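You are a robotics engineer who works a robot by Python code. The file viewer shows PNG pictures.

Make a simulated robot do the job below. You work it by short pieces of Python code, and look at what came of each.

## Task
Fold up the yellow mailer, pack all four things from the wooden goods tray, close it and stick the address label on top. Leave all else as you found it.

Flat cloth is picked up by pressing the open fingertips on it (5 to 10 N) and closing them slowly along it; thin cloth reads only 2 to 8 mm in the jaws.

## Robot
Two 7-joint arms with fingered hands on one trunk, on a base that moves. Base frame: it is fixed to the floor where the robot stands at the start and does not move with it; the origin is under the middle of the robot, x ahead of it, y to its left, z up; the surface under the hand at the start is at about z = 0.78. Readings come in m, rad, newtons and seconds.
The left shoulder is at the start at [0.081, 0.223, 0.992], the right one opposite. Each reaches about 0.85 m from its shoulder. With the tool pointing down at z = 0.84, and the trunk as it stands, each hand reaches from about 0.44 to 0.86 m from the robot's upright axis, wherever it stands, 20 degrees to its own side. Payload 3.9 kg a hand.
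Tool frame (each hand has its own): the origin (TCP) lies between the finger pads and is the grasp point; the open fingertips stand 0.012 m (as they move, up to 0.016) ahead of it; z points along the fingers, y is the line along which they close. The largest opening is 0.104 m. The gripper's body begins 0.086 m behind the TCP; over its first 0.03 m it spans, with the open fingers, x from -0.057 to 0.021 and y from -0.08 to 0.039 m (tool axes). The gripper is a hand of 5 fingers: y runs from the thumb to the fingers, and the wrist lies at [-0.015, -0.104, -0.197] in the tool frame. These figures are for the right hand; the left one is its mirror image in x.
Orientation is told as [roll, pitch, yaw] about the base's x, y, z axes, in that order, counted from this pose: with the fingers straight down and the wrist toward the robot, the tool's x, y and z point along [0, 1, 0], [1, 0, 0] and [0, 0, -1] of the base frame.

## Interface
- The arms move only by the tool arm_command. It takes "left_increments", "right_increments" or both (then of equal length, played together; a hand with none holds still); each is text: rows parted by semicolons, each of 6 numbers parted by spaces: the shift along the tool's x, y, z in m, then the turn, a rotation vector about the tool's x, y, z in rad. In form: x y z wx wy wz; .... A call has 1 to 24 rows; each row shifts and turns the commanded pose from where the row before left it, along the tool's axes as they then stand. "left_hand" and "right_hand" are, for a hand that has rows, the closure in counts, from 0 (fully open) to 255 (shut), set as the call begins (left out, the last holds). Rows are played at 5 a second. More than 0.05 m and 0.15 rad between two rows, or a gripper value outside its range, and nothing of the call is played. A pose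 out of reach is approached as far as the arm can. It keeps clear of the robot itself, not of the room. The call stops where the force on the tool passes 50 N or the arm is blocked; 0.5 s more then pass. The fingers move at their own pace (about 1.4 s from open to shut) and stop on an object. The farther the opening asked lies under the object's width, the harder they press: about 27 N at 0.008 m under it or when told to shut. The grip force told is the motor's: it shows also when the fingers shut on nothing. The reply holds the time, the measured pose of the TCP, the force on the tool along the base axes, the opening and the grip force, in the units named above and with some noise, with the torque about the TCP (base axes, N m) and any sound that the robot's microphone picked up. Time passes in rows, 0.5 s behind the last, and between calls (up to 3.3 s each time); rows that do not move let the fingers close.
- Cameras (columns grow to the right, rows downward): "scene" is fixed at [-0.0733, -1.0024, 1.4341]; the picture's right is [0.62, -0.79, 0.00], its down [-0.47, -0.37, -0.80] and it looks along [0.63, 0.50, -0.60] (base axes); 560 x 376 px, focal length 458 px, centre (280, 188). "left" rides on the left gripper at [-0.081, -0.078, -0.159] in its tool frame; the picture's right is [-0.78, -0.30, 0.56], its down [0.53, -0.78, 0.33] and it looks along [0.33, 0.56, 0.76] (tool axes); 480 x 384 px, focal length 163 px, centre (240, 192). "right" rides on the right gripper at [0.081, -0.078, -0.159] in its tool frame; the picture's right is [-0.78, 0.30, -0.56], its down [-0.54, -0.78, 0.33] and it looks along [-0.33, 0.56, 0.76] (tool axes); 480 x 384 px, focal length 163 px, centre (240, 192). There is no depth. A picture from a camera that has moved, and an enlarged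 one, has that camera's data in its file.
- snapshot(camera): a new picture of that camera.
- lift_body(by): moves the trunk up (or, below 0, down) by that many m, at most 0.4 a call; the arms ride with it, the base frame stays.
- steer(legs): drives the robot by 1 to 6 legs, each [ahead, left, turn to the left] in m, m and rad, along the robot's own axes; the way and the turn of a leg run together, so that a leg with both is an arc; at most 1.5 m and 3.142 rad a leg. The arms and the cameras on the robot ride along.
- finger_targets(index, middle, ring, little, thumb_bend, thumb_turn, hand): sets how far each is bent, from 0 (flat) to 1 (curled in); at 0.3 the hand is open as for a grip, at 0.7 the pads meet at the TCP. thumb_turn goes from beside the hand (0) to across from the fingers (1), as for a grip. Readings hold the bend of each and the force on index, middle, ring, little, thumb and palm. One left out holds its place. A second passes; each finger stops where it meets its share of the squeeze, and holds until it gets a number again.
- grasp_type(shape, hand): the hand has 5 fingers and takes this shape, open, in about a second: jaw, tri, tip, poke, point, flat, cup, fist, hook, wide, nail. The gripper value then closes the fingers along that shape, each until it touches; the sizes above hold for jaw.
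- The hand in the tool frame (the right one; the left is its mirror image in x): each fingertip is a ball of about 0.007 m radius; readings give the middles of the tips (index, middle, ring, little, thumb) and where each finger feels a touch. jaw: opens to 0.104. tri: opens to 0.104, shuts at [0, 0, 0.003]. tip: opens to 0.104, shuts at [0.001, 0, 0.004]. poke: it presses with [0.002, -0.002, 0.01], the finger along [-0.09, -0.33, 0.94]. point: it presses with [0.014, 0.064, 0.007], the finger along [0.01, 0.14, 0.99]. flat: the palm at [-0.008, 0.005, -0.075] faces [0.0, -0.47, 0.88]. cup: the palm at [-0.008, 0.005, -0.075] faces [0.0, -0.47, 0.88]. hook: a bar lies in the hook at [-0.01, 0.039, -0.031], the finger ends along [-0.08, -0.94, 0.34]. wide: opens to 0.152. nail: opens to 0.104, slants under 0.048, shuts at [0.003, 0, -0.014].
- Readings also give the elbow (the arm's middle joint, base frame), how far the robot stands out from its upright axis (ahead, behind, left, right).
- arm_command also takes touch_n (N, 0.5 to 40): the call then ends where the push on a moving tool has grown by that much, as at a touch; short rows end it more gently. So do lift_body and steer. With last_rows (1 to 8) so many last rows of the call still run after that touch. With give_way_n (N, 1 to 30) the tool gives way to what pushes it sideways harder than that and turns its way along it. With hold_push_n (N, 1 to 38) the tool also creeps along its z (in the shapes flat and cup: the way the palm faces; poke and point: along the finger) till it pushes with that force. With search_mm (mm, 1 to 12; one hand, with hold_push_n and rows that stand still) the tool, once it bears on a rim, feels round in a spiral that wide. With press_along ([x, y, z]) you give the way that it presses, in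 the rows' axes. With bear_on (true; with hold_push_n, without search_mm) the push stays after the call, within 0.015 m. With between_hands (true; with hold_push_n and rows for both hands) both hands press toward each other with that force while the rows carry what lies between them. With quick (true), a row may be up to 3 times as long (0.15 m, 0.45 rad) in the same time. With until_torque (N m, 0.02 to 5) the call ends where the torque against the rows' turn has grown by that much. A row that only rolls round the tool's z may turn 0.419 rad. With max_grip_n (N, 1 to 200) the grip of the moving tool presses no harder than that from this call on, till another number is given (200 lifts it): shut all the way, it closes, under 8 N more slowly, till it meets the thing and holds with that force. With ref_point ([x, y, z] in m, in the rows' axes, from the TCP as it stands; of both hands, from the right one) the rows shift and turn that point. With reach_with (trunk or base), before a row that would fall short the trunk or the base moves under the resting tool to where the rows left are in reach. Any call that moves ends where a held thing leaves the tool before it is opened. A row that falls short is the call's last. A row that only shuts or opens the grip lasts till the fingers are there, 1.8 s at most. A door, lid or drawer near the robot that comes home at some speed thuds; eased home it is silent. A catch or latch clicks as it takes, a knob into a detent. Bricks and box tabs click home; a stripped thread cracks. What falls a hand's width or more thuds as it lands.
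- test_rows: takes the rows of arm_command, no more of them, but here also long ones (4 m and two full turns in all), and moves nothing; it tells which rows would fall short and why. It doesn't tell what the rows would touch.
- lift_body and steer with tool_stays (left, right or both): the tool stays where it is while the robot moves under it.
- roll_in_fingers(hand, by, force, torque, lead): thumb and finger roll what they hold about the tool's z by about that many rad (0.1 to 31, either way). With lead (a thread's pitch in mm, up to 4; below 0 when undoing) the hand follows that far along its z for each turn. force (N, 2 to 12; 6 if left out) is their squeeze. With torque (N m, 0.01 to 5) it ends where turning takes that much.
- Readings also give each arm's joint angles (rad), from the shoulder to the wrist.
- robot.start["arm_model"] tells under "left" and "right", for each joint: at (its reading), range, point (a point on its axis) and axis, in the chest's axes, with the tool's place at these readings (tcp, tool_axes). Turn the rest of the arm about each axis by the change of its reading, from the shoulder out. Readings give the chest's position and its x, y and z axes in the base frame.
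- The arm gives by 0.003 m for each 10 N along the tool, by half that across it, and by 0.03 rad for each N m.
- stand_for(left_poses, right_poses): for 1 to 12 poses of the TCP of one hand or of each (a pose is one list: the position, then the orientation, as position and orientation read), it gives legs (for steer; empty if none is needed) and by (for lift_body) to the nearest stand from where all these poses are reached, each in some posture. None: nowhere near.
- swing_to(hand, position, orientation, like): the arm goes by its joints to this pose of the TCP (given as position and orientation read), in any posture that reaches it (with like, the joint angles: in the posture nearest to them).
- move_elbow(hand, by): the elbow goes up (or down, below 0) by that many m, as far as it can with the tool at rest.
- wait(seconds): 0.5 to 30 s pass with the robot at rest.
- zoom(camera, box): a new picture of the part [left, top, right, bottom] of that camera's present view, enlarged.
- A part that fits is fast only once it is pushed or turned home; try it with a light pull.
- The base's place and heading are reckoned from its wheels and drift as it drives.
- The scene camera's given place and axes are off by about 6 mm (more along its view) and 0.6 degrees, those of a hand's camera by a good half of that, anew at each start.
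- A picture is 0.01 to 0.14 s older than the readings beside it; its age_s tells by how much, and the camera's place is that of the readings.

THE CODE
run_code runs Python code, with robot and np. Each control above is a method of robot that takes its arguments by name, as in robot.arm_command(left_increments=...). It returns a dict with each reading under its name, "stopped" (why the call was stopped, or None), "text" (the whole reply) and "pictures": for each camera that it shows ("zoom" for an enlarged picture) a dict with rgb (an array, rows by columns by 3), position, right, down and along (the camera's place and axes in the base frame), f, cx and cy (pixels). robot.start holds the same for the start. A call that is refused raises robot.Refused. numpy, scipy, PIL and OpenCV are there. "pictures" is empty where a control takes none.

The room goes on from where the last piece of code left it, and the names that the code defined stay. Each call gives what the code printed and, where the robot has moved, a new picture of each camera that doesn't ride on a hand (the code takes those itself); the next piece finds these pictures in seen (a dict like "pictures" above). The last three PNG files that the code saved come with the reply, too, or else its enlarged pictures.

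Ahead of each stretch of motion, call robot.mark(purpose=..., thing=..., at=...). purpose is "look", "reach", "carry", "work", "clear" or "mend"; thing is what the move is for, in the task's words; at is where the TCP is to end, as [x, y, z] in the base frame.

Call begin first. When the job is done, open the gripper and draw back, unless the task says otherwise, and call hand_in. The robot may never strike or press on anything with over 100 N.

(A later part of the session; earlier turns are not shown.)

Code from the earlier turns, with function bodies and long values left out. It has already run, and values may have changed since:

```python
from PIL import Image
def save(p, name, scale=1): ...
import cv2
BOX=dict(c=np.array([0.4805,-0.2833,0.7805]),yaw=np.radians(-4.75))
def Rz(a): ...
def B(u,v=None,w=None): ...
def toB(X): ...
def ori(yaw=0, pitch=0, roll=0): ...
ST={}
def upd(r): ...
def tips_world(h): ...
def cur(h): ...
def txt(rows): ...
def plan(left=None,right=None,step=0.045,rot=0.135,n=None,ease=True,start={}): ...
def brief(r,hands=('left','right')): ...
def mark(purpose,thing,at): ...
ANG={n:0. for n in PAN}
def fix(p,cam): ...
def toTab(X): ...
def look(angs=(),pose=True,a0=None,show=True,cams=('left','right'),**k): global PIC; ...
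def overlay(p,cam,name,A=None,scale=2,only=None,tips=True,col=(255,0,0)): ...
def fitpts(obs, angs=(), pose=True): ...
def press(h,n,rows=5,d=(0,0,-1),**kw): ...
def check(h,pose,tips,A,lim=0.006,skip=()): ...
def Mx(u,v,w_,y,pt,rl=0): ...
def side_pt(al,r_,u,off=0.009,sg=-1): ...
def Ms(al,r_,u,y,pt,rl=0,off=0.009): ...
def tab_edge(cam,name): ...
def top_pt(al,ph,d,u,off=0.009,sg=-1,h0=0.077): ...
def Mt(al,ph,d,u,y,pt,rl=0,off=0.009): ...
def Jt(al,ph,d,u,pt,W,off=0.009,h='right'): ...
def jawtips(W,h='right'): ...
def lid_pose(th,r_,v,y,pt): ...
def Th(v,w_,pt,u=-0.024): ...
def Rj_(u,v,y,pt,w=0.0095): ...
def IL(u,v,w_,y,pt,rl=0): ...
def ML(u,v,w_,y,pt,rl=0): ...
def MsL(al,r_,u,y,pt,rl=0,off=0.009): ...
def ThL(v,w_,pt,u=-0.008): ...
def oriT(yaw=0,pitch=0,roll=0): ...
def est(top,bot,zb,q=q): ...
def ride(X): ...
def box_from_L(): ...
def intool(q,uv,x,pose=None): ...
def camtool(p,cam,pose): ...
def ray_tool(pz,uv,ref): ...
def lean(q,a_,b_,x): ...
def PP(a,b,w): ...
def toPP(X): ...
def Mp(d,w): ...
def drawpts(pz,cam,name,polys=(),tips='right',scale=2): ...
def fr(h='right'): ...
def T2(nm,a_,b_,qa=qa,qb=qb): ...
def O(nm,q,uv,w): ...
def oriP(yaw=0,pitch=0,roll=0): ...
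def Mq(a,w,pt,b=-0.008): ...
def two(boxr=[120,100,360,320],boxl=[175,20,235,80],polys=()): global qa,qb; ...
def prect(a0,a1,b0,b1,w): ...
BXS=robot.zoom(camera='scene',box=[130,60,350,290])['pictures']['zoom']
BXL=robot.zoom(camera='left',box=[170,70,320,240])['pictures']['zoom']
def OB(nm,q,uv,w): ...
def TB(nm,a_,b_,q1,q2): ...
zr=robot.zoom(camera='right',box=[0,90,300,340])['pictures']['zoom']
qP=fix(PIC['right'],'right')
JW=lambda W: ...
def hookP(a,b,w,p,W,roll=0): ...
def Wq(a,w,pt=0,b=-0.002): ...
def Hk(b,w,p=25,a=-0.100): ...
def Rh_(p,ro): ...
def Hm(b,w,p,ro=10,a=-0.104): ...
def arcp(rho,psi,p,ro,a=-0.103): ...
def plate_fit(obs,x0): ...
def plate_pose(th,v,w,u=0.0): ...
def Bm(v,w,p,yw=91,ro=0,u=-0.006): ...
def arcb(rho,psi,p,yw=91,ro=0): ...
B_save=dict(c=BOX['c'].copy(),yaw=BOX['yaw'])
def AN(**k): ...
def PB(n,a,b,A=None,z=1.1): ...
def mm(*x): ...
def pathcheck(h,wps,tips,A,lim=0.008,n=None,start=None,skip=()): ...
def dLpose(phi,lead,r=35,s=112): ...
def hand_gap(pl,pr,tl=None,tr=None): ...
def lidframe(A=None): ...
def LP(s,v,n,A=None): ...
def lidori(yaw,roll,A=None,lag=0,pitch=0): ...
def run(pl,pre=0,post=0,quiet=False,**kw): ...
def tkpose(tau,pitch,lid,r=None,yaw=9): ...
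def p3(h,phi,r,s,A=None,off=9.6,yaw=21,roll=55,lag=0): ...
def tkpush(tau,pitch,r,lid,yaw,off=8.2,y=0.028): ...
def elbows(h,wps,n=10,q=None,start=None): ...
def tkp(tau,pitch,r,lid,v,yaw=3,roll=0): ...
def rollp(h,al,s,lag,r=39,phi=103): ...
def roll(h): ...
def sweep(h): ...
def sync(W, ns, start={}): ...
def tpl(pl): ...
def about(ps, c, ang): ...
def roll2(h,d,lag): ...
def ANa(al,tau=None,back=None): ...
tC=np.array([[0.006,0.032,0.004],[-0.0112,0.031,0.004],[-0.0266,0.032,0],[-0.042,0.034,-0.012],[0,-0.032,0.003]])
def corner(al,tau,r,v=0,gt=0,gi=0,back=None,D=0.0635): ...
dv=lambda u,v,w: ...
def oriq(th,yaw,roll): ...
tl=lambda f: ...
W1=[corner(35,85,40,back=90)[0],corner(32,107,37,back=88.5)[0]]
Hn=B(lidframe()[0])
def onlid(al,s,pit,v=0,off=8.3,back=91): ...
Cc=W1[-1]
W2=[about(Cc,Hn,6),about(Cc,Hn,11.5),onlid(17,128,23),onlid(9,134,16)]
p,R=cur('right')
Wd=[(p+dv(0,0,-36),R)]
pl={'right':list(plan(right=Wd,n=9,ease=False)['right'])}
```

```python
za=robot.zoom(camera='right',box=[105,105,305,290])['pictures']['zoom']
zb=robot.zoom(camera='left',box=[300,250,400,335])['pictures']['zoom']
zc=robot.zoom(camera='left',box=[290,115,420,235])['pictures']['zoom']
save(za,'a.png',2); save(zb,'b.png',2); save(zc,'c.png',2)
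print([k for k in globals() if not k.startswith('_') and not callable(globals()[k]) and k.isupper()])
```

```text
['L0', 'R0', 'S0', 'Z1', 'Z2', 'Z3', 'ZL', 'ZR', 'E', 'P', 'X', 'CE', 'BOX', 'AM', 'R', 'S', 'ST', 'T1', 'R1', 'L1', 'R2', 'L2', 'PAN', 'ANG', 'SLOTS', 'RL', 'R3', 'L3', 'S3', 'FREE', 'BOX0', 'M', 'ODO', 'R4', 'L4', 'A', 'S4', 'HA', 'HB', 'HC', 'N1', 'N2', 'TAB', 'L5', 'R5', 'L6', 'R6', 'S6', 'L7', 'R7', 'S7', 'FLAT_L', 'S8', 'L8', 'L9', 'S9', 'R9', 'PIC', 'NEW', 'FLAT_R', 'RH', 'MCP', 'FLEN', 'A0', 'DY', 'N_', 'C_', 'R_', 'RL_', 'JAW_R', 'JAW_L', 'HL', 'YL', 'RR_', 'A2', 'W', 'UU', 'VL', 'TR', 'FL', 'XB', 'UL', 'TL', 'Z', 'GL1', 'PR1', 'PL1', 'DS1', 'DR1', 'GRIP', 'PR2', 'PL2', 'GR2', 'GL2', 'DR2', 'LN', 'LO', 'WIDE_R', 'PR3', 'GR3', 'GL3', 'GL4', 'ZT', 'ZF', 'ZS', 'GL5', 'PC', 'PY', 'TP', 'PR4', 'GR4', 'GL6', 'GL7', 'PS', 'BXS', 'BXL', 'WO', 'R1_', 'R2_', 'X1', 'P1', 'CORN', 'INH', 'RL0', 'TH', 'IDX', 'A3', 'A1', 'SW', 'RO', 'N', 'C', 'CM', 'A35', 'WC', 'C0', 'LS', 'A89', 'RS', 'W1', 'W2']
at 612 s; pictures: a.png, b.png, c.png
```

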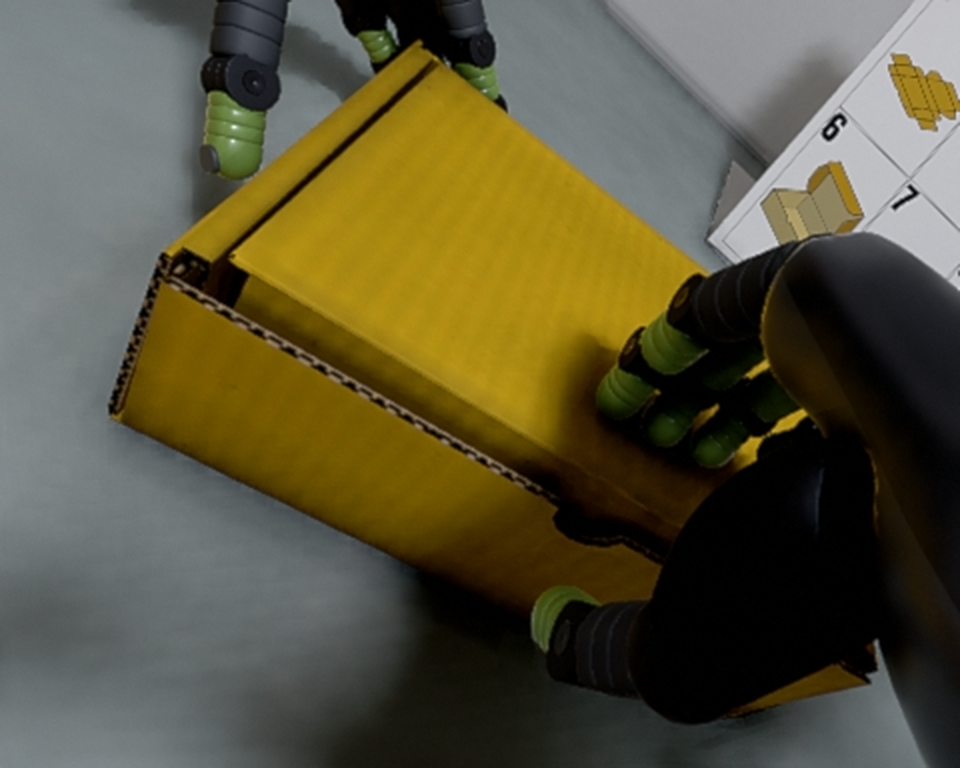

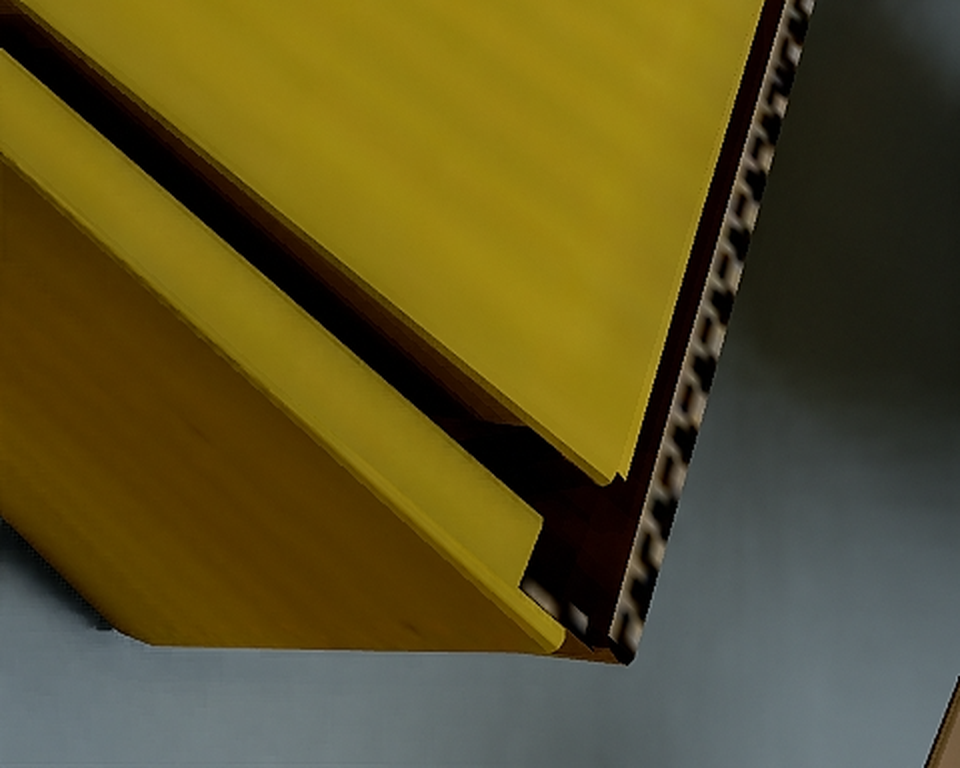

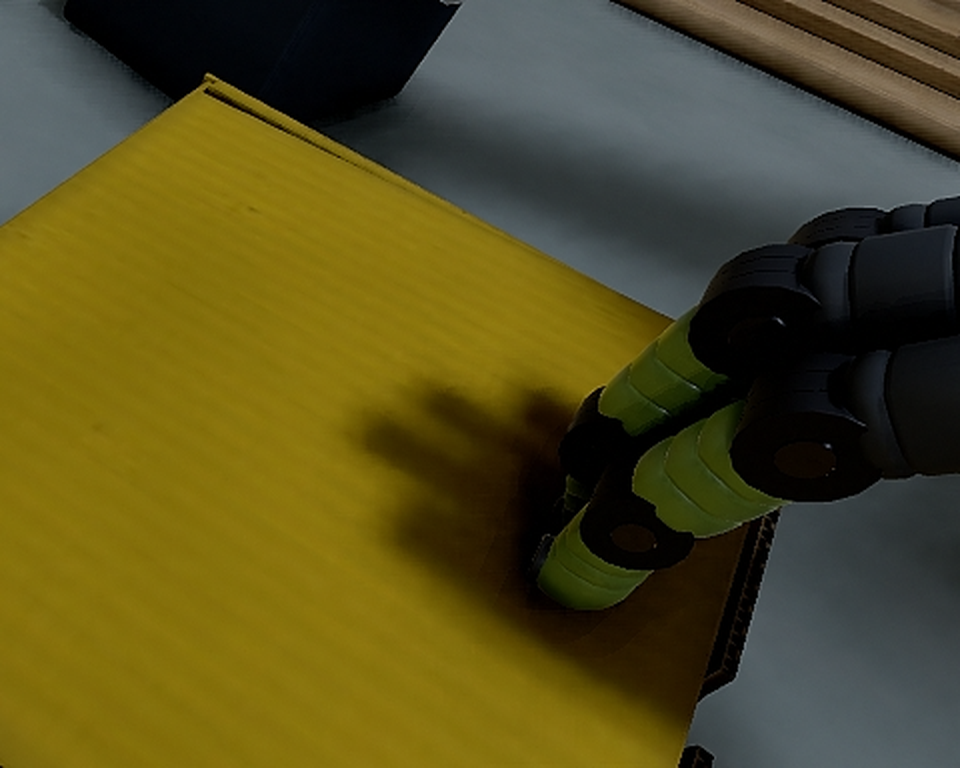

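```python
qa=fix(za,'right'); qb=fix(zb,'left'); qc=fix(zc,'left')
TB('lid FL',(230,256),(608,484),qa,qb); TB('wall in FL',(208,262),(542,518),qa,qb); TB('front top L',(163,274),(630,660),qa,qb)
for k in ('PC','PY','TP','PS','BXS','BXL','WO','CORN','INH','GRIP','P1','X1','ZT','ZF','ZS'):
    v=globals()[k]; print(k, type(v), (list(v.keys()) if isinstance(v,dict) and 'rgb' in v else v) if not isinstance(v,np.ndarray) or v.size<40 else v.shape)
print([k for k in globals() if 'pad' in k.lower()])
import os; print(sorted(os.listdir('.')))
```

```text
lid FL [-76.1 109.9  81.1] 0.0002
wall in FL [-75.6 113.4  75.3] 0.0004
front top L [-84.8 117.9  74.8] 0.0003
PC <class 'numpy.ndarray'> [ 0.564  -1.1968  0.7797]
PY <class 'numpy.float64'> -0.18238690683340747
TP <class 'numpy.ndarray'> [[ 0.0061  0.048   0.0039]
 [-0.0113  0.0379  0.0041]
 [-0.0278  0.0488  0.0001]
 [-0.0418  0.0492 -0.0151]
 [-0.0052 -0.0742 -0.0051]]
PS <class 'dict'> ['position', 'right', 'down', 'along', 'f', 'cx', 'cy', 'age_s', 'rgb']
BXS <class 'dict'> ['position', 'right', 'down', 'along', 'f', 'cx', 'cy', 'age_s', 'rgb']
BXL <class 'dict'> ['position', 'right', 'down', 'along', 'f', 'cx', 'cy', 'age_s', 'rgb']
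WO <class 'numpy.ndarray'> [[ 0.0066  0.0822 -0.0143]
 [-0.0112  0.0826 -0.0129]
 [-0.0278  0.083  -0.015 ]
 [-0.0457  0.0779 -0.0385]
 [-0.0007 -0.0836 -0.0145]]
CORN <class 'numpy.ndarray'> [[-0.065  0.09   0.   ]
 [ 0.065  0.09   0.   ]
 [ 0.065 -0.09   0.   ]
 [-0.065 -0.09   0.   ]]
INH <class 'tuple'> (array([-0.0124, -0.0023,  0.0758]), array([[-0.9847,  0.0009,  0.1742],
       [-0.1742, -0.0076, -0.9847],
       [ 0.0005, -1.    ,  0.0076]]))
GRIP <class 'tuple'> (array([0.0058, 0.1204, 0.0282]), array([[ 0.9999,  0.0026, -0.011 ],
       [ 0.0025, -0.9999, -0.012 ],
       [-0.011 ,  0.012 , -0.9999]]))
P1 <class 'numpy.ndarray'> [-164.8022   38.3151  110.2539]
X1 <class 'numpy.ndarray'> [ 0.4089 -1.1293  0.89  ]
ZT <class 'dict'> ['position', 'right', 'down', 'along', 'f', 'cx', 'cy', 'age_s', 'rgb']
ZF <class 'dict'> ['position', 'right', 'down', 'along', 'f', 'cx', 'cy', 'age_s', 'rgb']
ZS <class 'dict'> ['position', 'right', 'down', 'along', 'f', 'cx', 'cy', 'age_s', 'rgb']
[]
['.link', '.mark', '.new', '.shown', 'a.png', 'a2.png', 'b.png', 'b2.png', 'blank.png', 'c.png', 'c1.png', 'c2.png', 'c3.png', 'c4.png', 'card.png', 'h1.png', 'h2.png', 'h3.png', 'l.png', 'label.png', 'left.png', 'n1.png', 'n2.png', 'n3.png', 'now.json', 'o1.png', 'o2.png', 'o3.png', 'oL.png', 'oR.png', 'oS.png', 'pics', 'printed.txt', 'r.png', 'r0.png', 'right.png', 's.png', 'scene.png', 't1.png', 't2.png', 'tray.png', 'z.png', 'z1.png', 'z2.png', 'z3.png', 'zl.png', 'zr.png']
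at 612 s; pictures: none, as the robot has not moved
```

```python
save(BXS,'a.png',2); save(BXL,'b.png',2); Image.open('tray.png').save('c.png')
print(np.round(toB(fix(BXL,'left')['position']),3), BXL['f'],BXS['f'])
pics=[k for k,v in globals().items() if isinstance(v,dict) and 'rgb' in v]; print(pics)
```

```text
[-0.176  0.228  0.283] 368.4 748.8
['L0', 'R0', 'S0', 'b', 'Sb', 'Sl', 'Z1', 'Z2', 'Z3', 'ZL', 'ZR', 's', 'Zh', 'Zt', 'Zu', 'Lp', 'T1', 'R1', 'L1', 'v', 'R2', 'L2', 'qR', 'qL', 'R3', 'L3', 'S3', 'R4', 'L4', 'S4', 'HA', 'HB', 'HC', 'qa', 'qb', 'qc', 'N1', 'N2', 'L5', 'R5', 'L6', 'R6', 'S6', 'a1', 'a2', 'L7', 'R7', 'S7', 'S8', 'L8', 'L9', 'S9', 'R9', 'Ll', 'Ss', 'Z', 'pl_', 'z1', 'z2', 'GL1', 'PR1', 'PL1', 'DS1', 'DR1', 'zb', 'qs', 'qr', 'PR2', 'PL2', 'GR2', 'GL2', 'DR2', 'ql', 'qd', 'PR3', 'GR3', 'GL3', 'GL4', 'q3', 'ql3', 'q4', 'ZT', 'ZF', 'ZS', 'GL5', 'q5', 'qf', 'PR4', 'GR4', 'GL6', 'GL7', 'q7', 'za', 'PS', 'PLb', 'BXS', 'BXL', 'qS', 'zr', 'qP', 'qz', 'pv', 'zc', 'zl_', 'ql_', 'zs']
at 612 s; pictures: a.png, b.png, c.png
```

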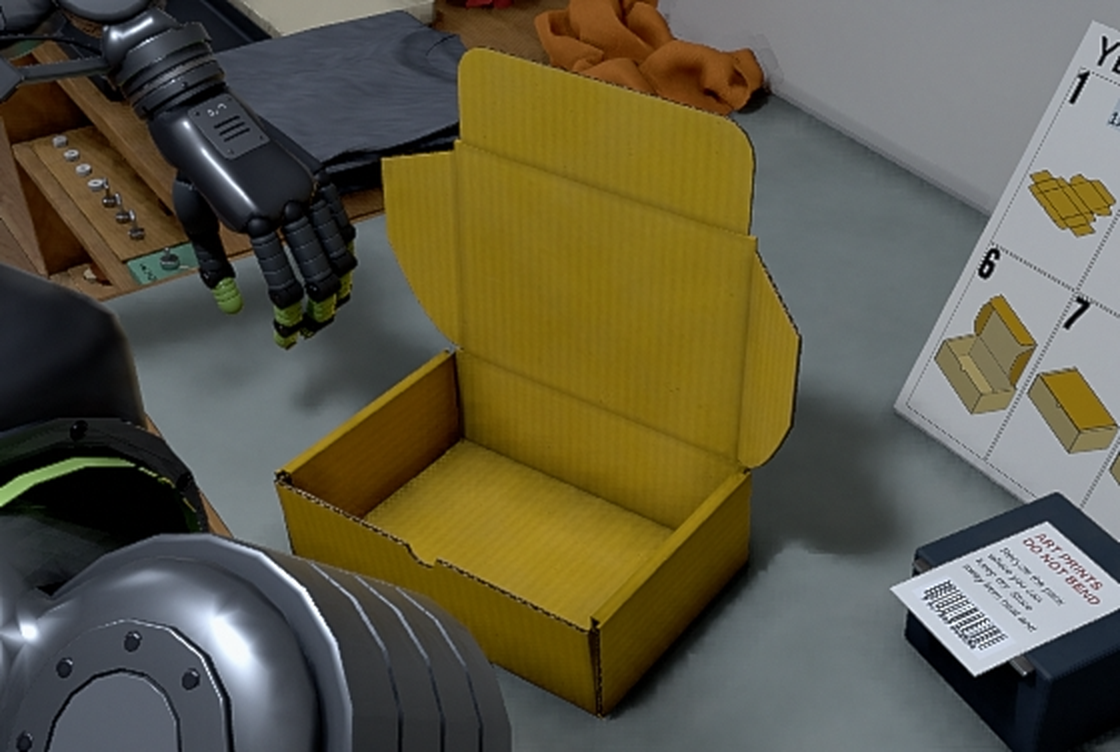

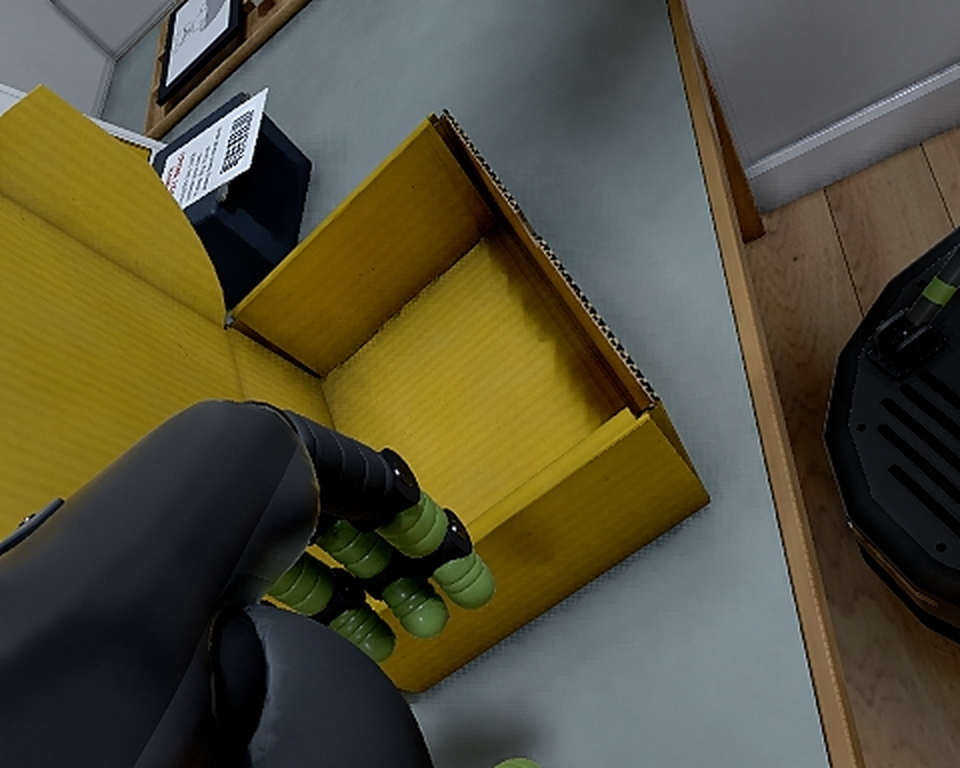

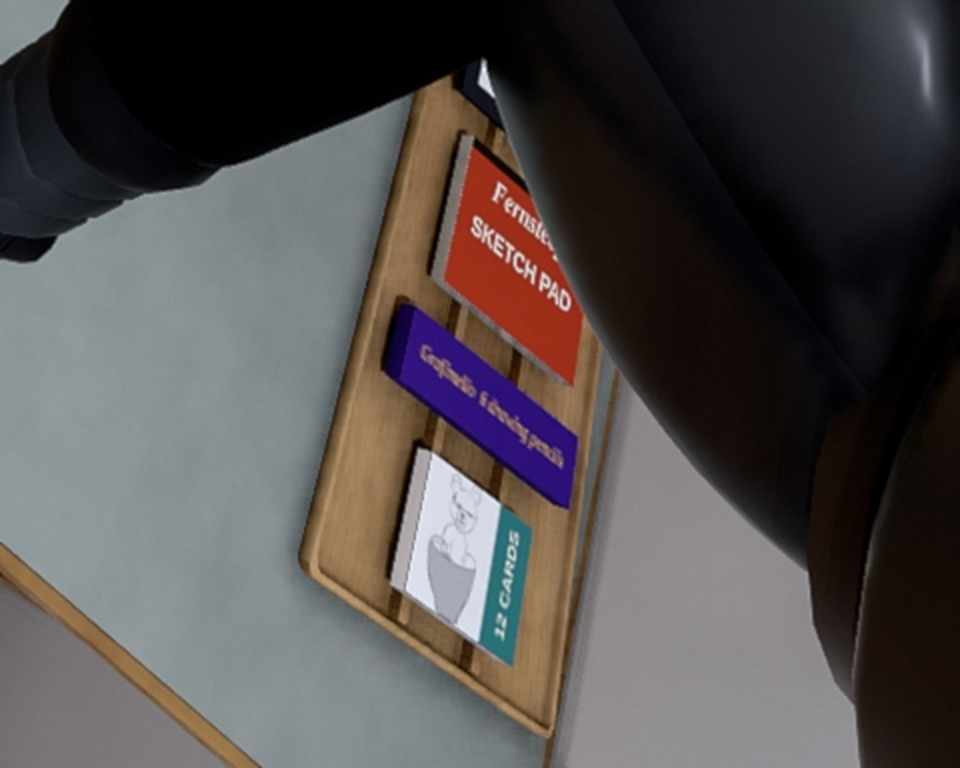

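```python
ims=[]
for k in ['zl_','pv','zr','qP','qz','PLb','PS','Z','pl_','z1','z2','qs']:
    im=Image.fromarray(np.asarray(globals()[k]['rgb']).astype(np.uint8)).resize((400,320)); a=np.ascontiguousarray(np.array(im)); cv2.putText(a,k,(5,25),0,0.8,(255,0,255),2); ims.append(a)
Image.fromarray(np.vstack([np.hstack(ims[i:i+4]) for i in (0,4,8)])).save('a.png')
```

```text
at 612 s; pictures: a.png
```

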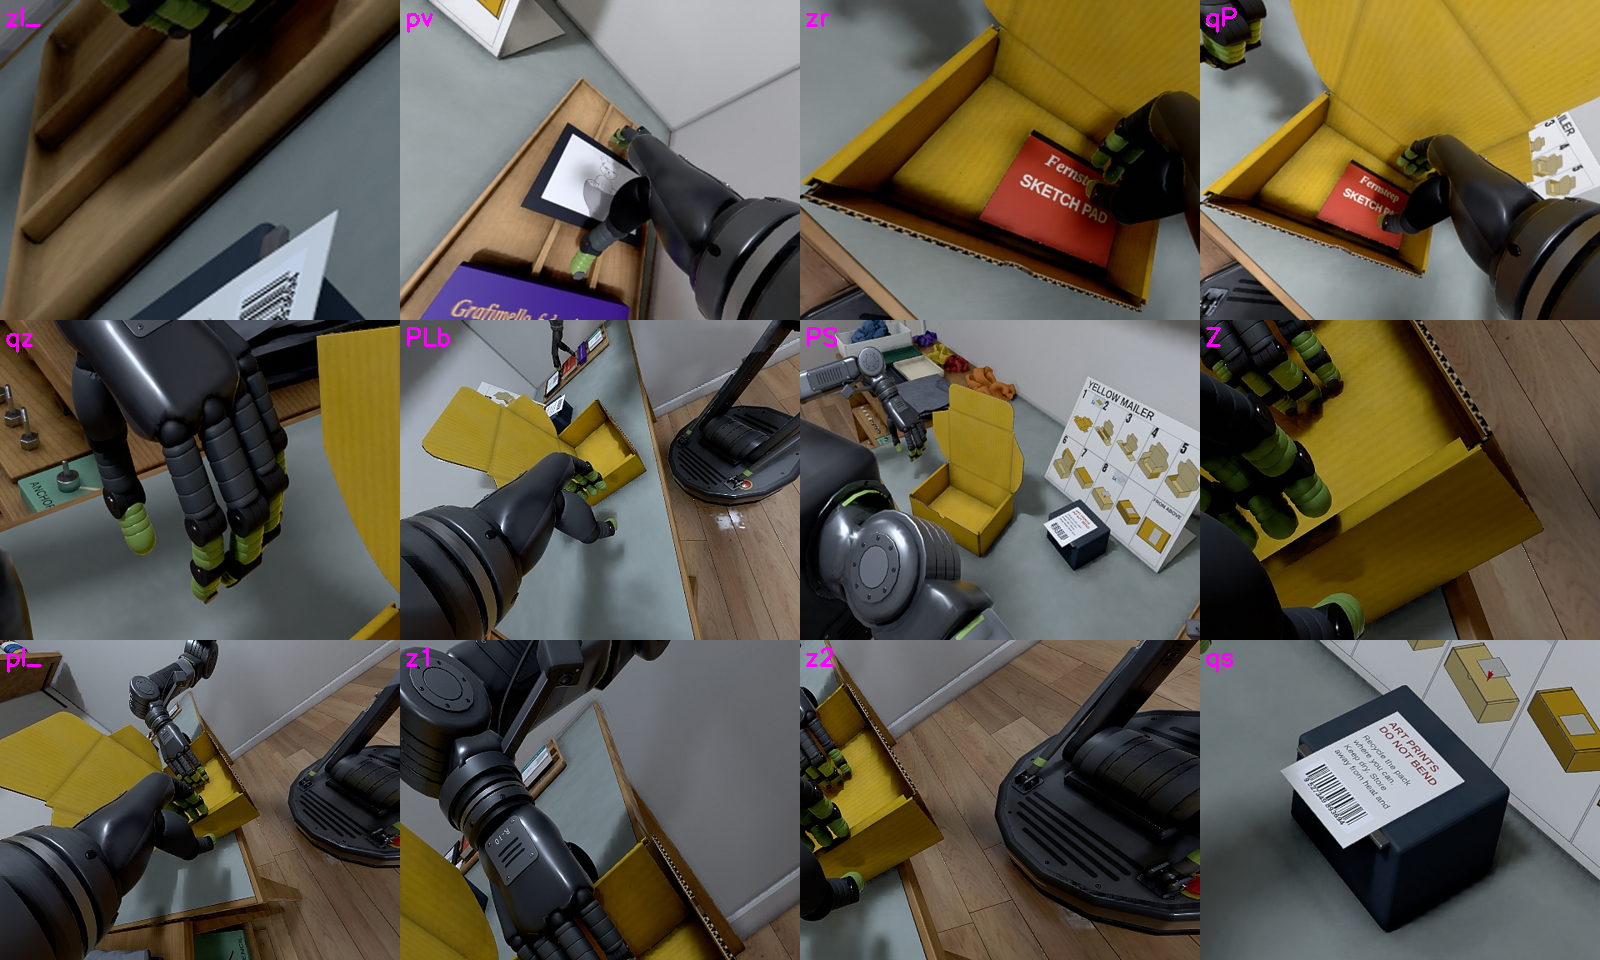

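```python
def gam(p,name,g=0.6,scale=2):
    a=np.asarray(p['rgb']).astype(float); Image.fromarray((255*(a/255)**g).astype(np.uint8)).resize((a.shape[1]*scale,a.shape[0]*scale),Image.LANCZOS).save(name)
gam(zr,'a.png'); gam(qP,'b.png'); print(zr['position'],qP['position'],zr['f'],qP['f'],B_save)
```

```text
[ 0.3358 -0.4293  1.0336] [ 0.3423 -0.431   1.0298] 250.5 163.1 {'c': array([ 0.4187, -0.4761,  0.7797]), 'yaw': np.float64(0.09449237236426442)}
at 612 s; pictures: a.png, b.png
```

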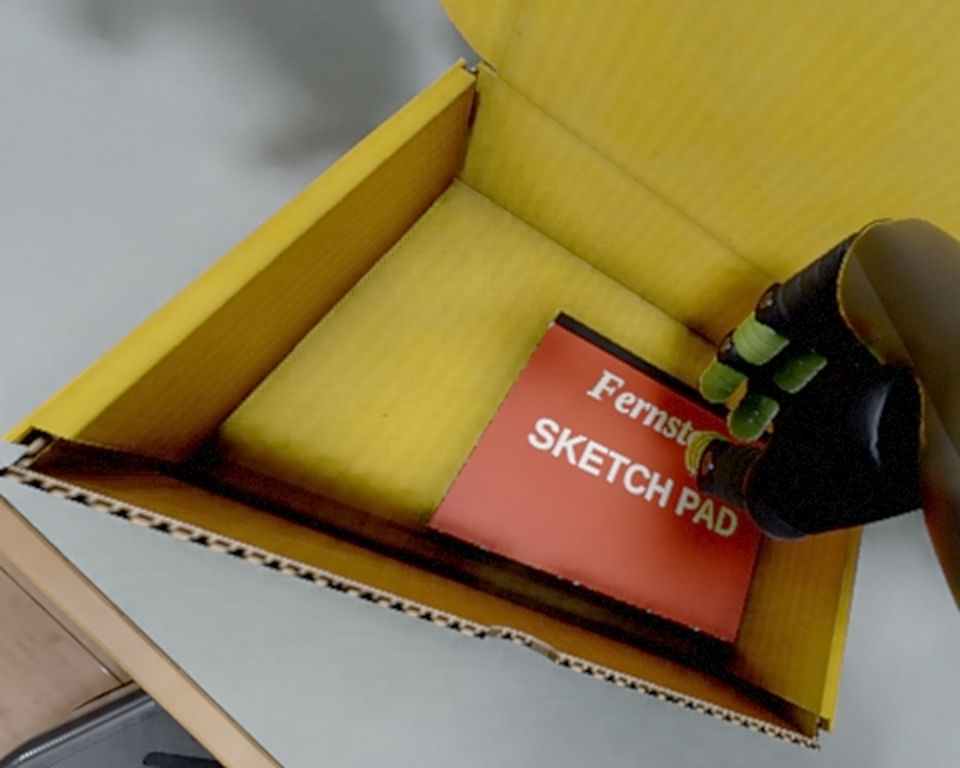

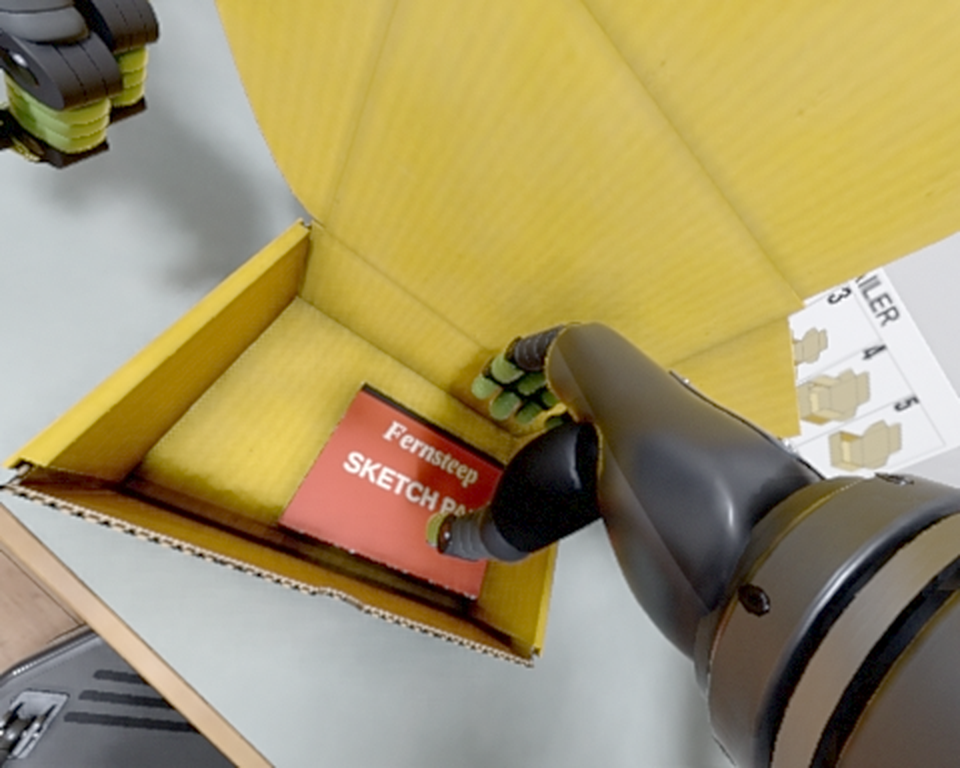

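```python
def simtap(rows,gap,taus,mu=0.4):
    dt=0.001; t=np.arange(0,2,dt); aim=np.interp(t,np.arange(len(rows)+1)*0.2,np.r_[0,np.cumsum(rows)]); x=aim.copy()
    for tau in taus:
        y=np.zeros_like(x)
        for i in range(1,len(x)): y[i]=y[i-1]+(x[i]-y[i-1])*dt/tau
        x=y
    v=np.gradient(x,dt); xb=gap; vb=0; xg=0; vg=0; v0=None
    for i in range(len(t)):
        if x[i]>=xb and v[i]>0:
            if v0 is None: v0=v[i]
            xb=x[i]; vb=v[i]; vg+=np.clip(vb-vg,-mu*9.8*dt,mu*9.8*dt)
        else:
            vb=min(vb,vg); vg=vb=max(vg-mu*9.8*dt,0); xb+=vb*dt
        xg+=vg*dt
    return 'v0 %.2f box %.0f slip %.1f'%(v0 or 0,(xb-gap)*1000,(xb-gap-xg)*1000)
for rows,gap in (([.06,.06,-.05],.06),([.07,.07,-.06],.07),([.07,.07,-.06],.06),([.05,.075,-.05],.06),([.1,-.04],.04),([.11,-.05],.04),([.04,.09,-.06],.06)):
    print(rows,gap,[simtap(rows,gap,ta) for ta in ((.1,.1),(.05,.05),(.2,),(.12,),(.08,.08,.05))])
print(np.round(toB(tips_world('left'))*1000,1))
```

```text
[0.06, 0.06, -0.05] 0.06 ['v0 0.27 box 31 slip 8.8', 'v0 0.29 box 45 slip 11.2', 'v0 0.25 box 24 slip 7.5', 'v0 0.28 box 37 slip 10.1', 'v0 0.28 box 34 slip 9.2']
[0.07, 0.07, -0.06] 0.07 ['v0 0.32 box 36 slip 11.5', 'v0 0.34 box 53 slip 14.0', 'v0 0.29 box 28 slip 9.8', 'v0 0.32 box 43 slip 12.7', 'v0 0.32 box 40 slip 12.2']
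[0.07, 0.07, -0.06] 0.06 ['v0 0.30 box 46 slip 12.2', 'v0 0.34 box 63 slip 13.5', 'v0 0.28 box 38 slip 10.8', 'v0 0.32 box 53 slip 12.0', 'v0 0.31 box 50 slip 13.0']
[0.05, 0.075, -0.05] 0.06 ['v0 0.30 box 33 slip 10.0', 'v0 0.33 box 48 slip 14.6', 'v0 0.29 box 26 slip 8.6', 'v0 0.32 box 39 slip 13.4', 'v0 0.31 box 36 slip 10.8']
[0.1, -0.04] 0.04 ['v0 0.30 box 28 slip 8.6', 'v0 0.43 box 43 slip 19.0', 'v0 0.29 box 22 slip 6.6', 'v0 0.38 box 33 slip 14.7', 'v0 0.32 box 31 slip 9.9']
[0.11, -0.05] 0.04 ['v0 0.34 box 33 slip 11.0', 'v0 0.46 box 50 slip 21.6', 'v0 0.35 box 26 slip 9.1', 'v0 0.41 box 39 slip 18.1', 'v0 0.35 box 36 slip 12.5']
[0.04, 0.09, -0.06] 0.06 ['v0 0.34 box 33 slip 11.3', 'v0 0.39 box 51 slip 17.6', 'v0 0.32 box 25 slip 9.4', 'v0 0.36 box 40 slip 16.2', 'v0 0.34 box 36 slip 12.5']
[[ 89.9  73.9  52.3]
 [ 96.3  82.7  39.9]
 [104.9  96.5  31. ]
 [115.  117.6  34.6]
 [ -8.7 137.9  48.6]]
at 612 s; pictures: none, as the robot has not moved
```

```python
pL,RLc=cur('left'); pR,RRc=cur('right')
Lb=(pL+dv(7,60,-2),RLc); Ru=(pR+dv(6,0,32),RRc)
pl=sync({'left':[Lb],'right':[Ru]},[4])
d=RLc.T@dv(0,-1000,0); tap=[np.r_[d*x,0,0,0] for x in (0.065,0.07,-0.055)]
t=robot.test_rows(left_increments=txt(pl['left']+tap)); print(t['text'].split('\n')[0])
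if tpl(pl) and 'every row' in t['text']:
    mark('mend','sketch pad under the right dust flap',Lb[0])
    run(pl); 
    za=robot.zoom(camera='right',box=[105,125,305,310])['pictures']['zoom']; zb=robot.zoom(camera='left',box=[250,170,400,310])['pictures']['zoom']
    ANG.update(ANa(2.4,90,91)); overlay(za,'right','a.png'); overlay(zb,'left','b.png')
```

```text
every row is in reach
every row is in reach
  > left joints allow a turn about the tool's z of: [0.0, -1.92]
  > right joints allow a turn about the tool's z of: [0.873, -1.745]
L tcpB [ 51.2 169.2  48.8] ypr [-30.2   0.  -44.8] F_B [-0.4  1.   0.6] w 0.099 ff [0.0, 0.0, 0.0, 0.0, 0.0, 0.0] q [ 1.23  0.4  -1.15  0.42  2.17 -1.43 -0.73]
R tcpB [-77.7   1.  112.8] ypr [-0.1 16.  -0.1] F_B [-0.1  0.5 -0.1] w 0.0502 ff [0.1, 0.0, 0.0, 0.1, 0.1, 0.0] q [ 1.56  0.   -1.83  1.96  0.67 -1.95  2.18]
at 614 s; pictures: scene, a.png, b.png
```

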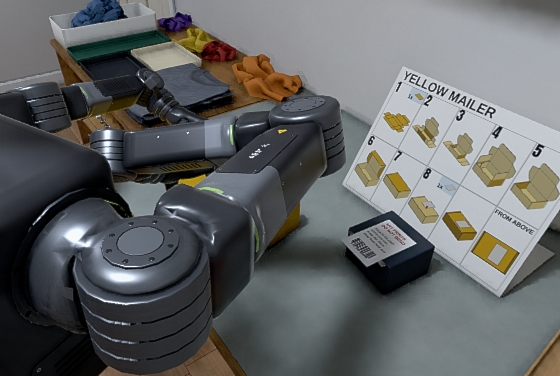

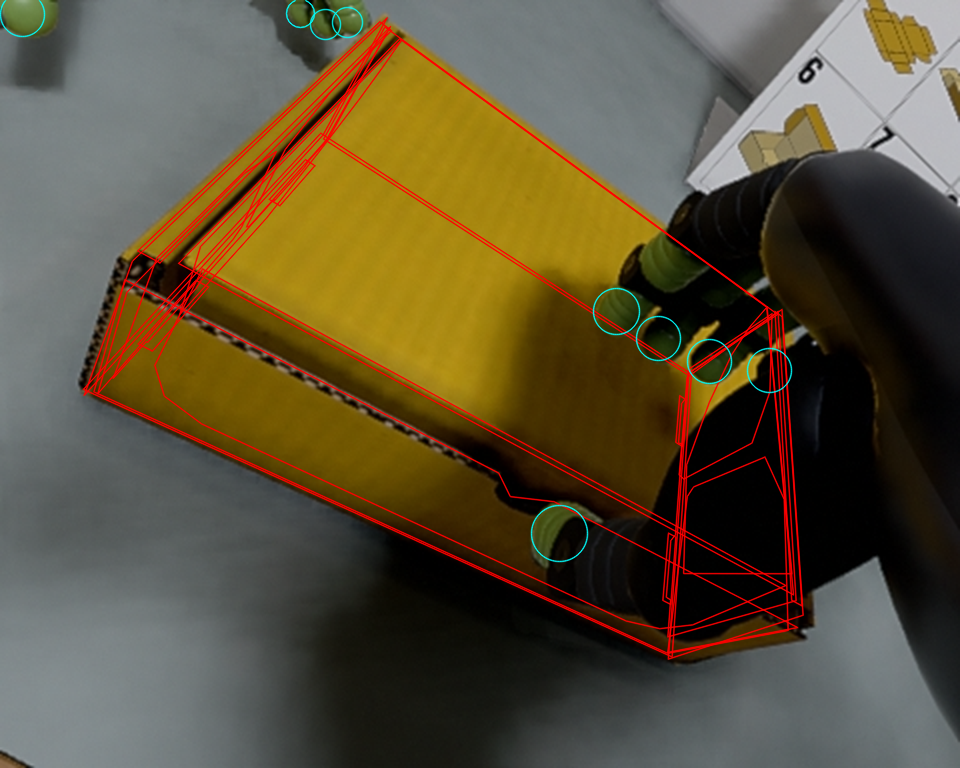

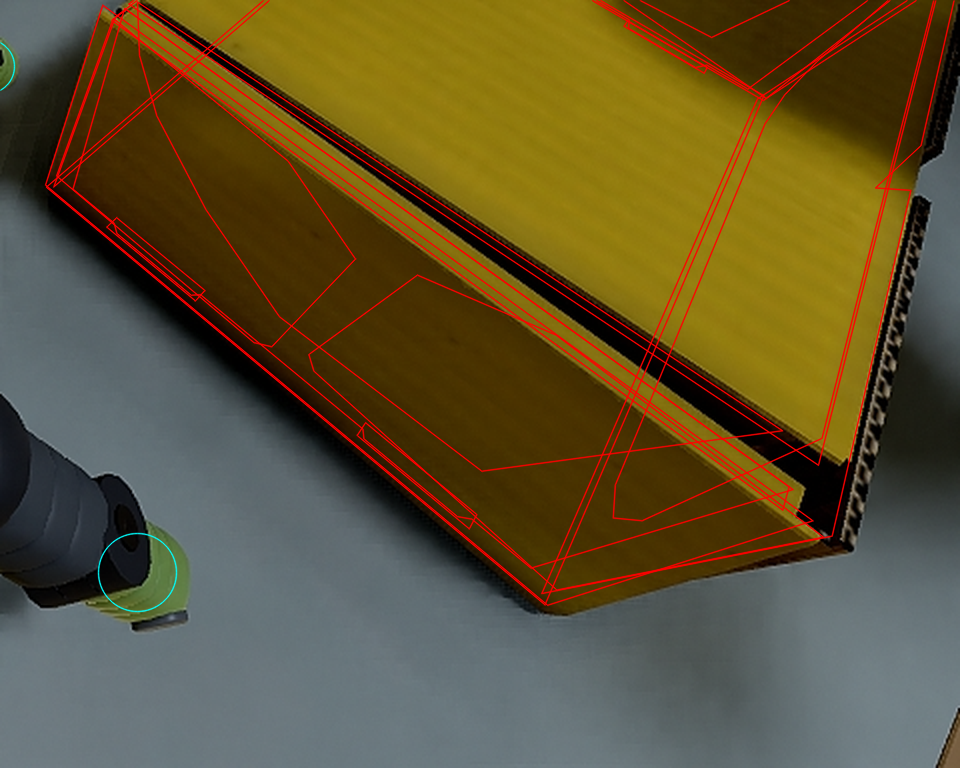

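```python
p,R=cur('left'); d=R.T@dv(0,-1000,0); tap=[np.r_[d*x,0,0,0] for x in (0.065,0.07,-0.055)]
mark('mend','sketch pad under the right dust flap',p+dv(0,-80,0))
t0=ST.get('clock'); r=upd(robot.arm_command(left_increments=txt(tap),quick=True)); brief(r); print(t0,ST.get('clock'))
look((),pose=False)
```

```text
> left joints allow a turn about the tool's z of: [0.349, -2.094]
L tcpB [51.5 87.  44.8] ypr [-30.4   0.2 -44.9] F_B [ 0.1  0.  -0.2] w 0.1026 ff [0.1, 0.0, 0.0, 0.0, 0.0, 0.1] q [ 1.14  0.46 -1.16  0.83  2.12 -1.2  -0.49]
R tcpB [-78.1   2.1 112.5] ypr [-0.  16.  -0.1] F_B [-0.2 -0.9  0.1] w 0.0502 ff [0.0, 0.1, 0.1, 0.0, 0.0, 0.0] q [ 1.56  0.   -1.83  1.96  0.67 -1.95  2.18]
613.7 614.9
at 615 s; pictures: scene, l.png, r.png
```

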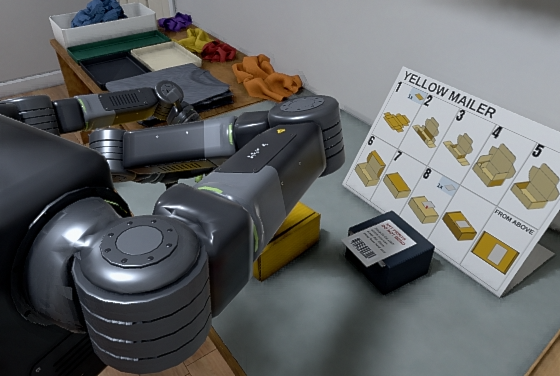

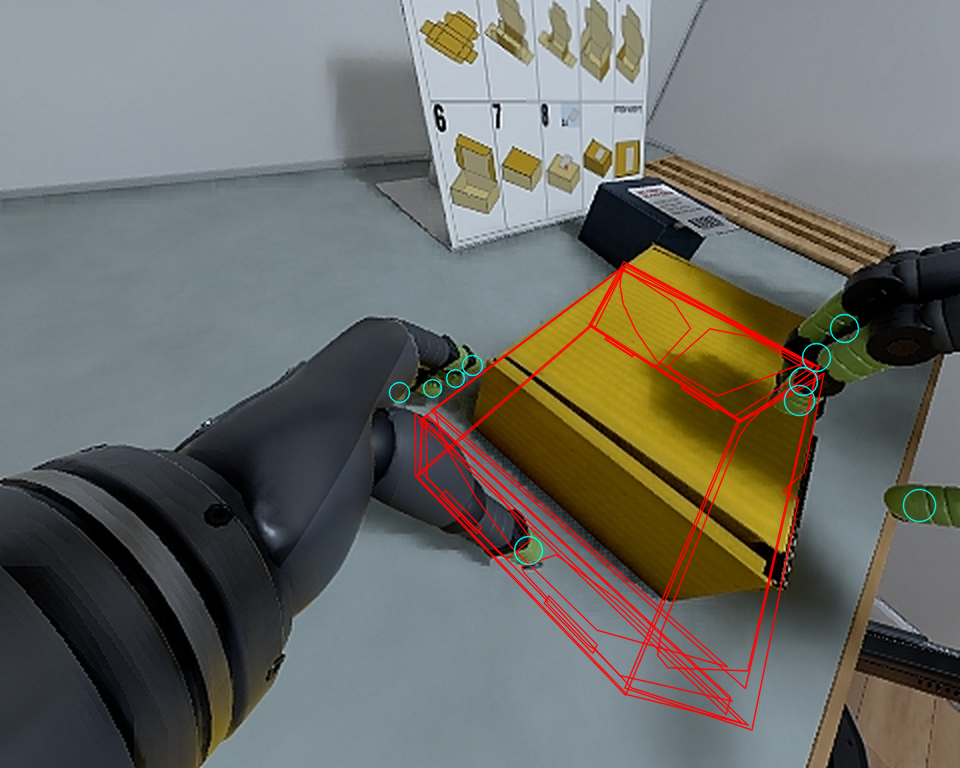

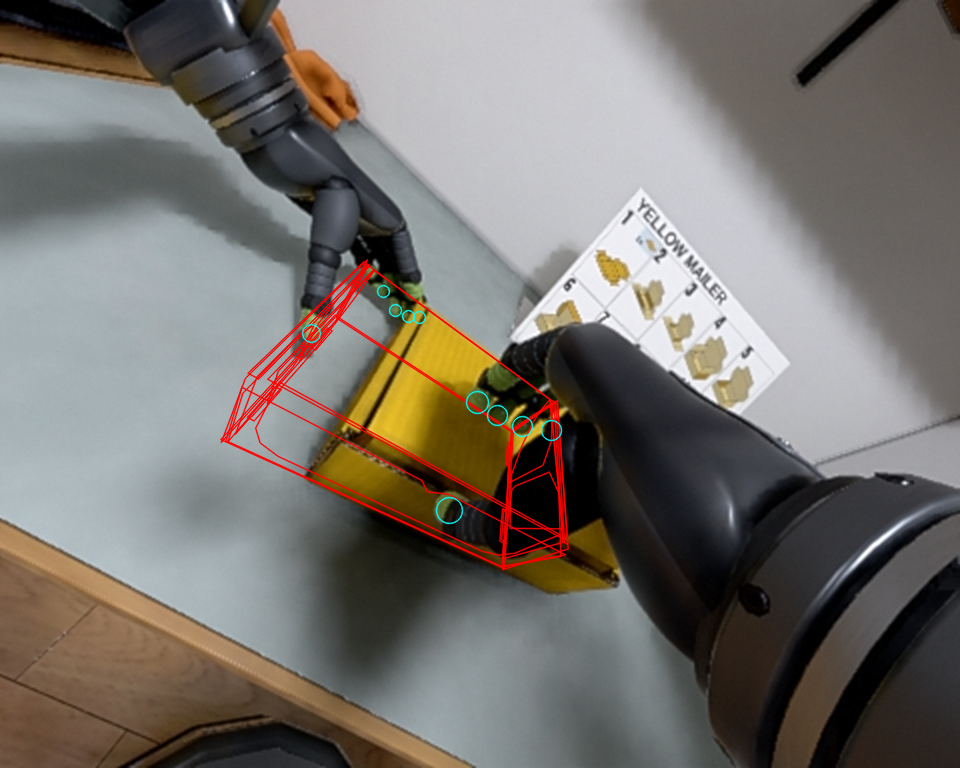

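```python
BOX['c']=B(-0.002,-0.068,0)
za=robot.zoom(camera='right',box=[140,140,320,305])['pictures']['zoom']; zb=robot.zoom(camera='left',box=[225,115,425,310])['pictures']['zoom']
overlay(za,'right','a.png',only=['front','base','lid']); overlay(zb,'left','b.png',only=['front','base','lid'])
```

```text
at 615 s; pictures: a.png, b.png
```

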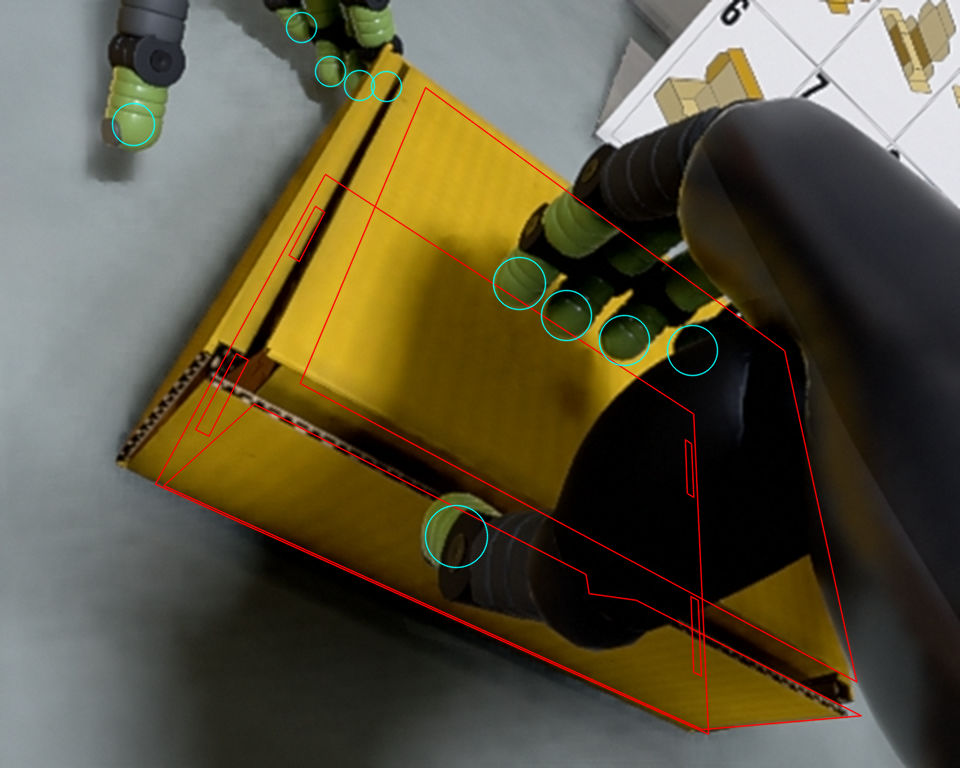

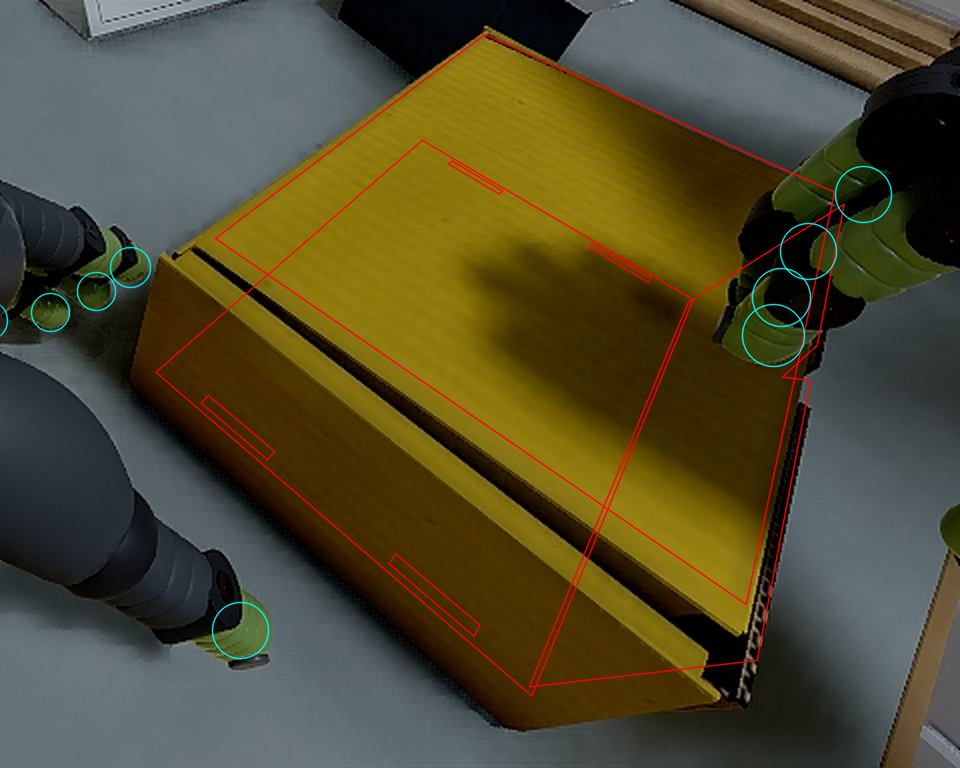

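```python
qa=fix(za,'right'); qb=fix(zb,'left')
obs=[('right',za,'front',(-152,117),(212,379)),('right',za,'front',(-152,-117),(848,713)),('right',za,'base',(-79,118),(124,464)),('right',za,'base',(-79,-118),(694,730)),('right',za,'lid',(306,110),(268,352)),
     ('left',zb,'front',(-152,117),(742,703)),('left',zb,'lid',(306,110),(742,634)),('left',zb,'base',(-79,119),(522,722))]
fitpts(obs,angs=('lid',)); print('alpha',180-ANG['back']-ANG['lid'],toTab(BOX['c']))
TB('lid FL',(268,352),(742,634),qa,qb); TB('wall in FL',(248,357),(706,655),qa,qb)
Ld=onlid(180-ANG['back']-ANG['lid'],132,16,v=25,off=13)
print(np.round(toB(cur('right')[0])*1000),np.round(toB(Ld[0])*1000))
pl=sync({'right':[Ld]},[3])
if tpl(pl):
    mark('work','lid of the yellow mailer',Ld[0]+dv(0,0,-13))
    run(pl,quiet=True)
    r=press('right',7,rows=10); fr('right'); print(np.round(toB(tips_world('right'))*1000,1))
```

```text
pts: c [ 0.4515 -0.5113  0.7797] yaw -7.39 {'lid': 85.5} res [ 1.1 -0.1 -3.   0.   1.5  1.6 -3.5  0.5 -0.3  0.7  0.8 -2.   1.   1.4 -2.9  0.3]
alpha 3.461831392151524 [ 0.1864 -0.2055  0.    ]
lid FL [-76.1 109.9  81.9] 0.0001
wall in FL [-75.5 113.2  74.3] 0.0007
[-76.  59. 113.] [-85.  25.  90.]
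every row is in reach
  > left_mean force: [-0.01, 0.16, 0.2]
  > right_mean force: [-0.2, 0.1, 1.79]
  > right_touch: [-, [-0.009, 0.0314, 0.012], -, -, -]
  > right joints allow a turn about the tool's z of: [0.698, -1.92]
L tcpB [ 50.9 144.9  46.6] ypr [-29.4   0.  -44.8] F_B [ 0.6 -1.1  0.3] w 0.1025 ff [0.1, 0.1, 0.0, 0.0, 0.0, 0.0] q [ 1.14  0.46 -1.16  0.82  2.12 -1.2  -0.49]
R tcpB [-83.3  21.7  76.7] ypr [-0.1 16.   0. ] F_B [ 0.2 -0.4  2.7] w 0.0502 ff [0.0, 2.2, 0.1, 0.0, 0.0, 0.1] q [ 1.48  0.06 -1.91  2.04  0.59 -1.97  2.26]
{'bend': [0.51, 0.51, 0.51, 0.51, 0.5, 1.0], 'finger forces': [0.0, 2.2, 0.1, 0.0, 0.0, 0.1], 'gripper_width': 0.0502, 'gripper_force': 0.1, 'touch': [None, [-0.009, 0.0314, 0.012], None, None, None], 'mean force': [-0.2, 0.1, 1.79], 'fingertips': [[0.0061, 0.0319, 0.0034], [-0.012, 0.0319, 0.0041], [-0.0283, 0.0328, -0.0003], [-0.043, 0.035, -0.0115], [-0.0002, -0.0331, 0.0025]]}
[[ -51.7   27.7   82.2]
 [ -51.6    9.6   81.6]
 [ -52.    -6.7   86.1]
 [ -53.   -21.4   97.4]
 [-114.5   21.5   65.1]]
at 619 s; pictures: scene
```

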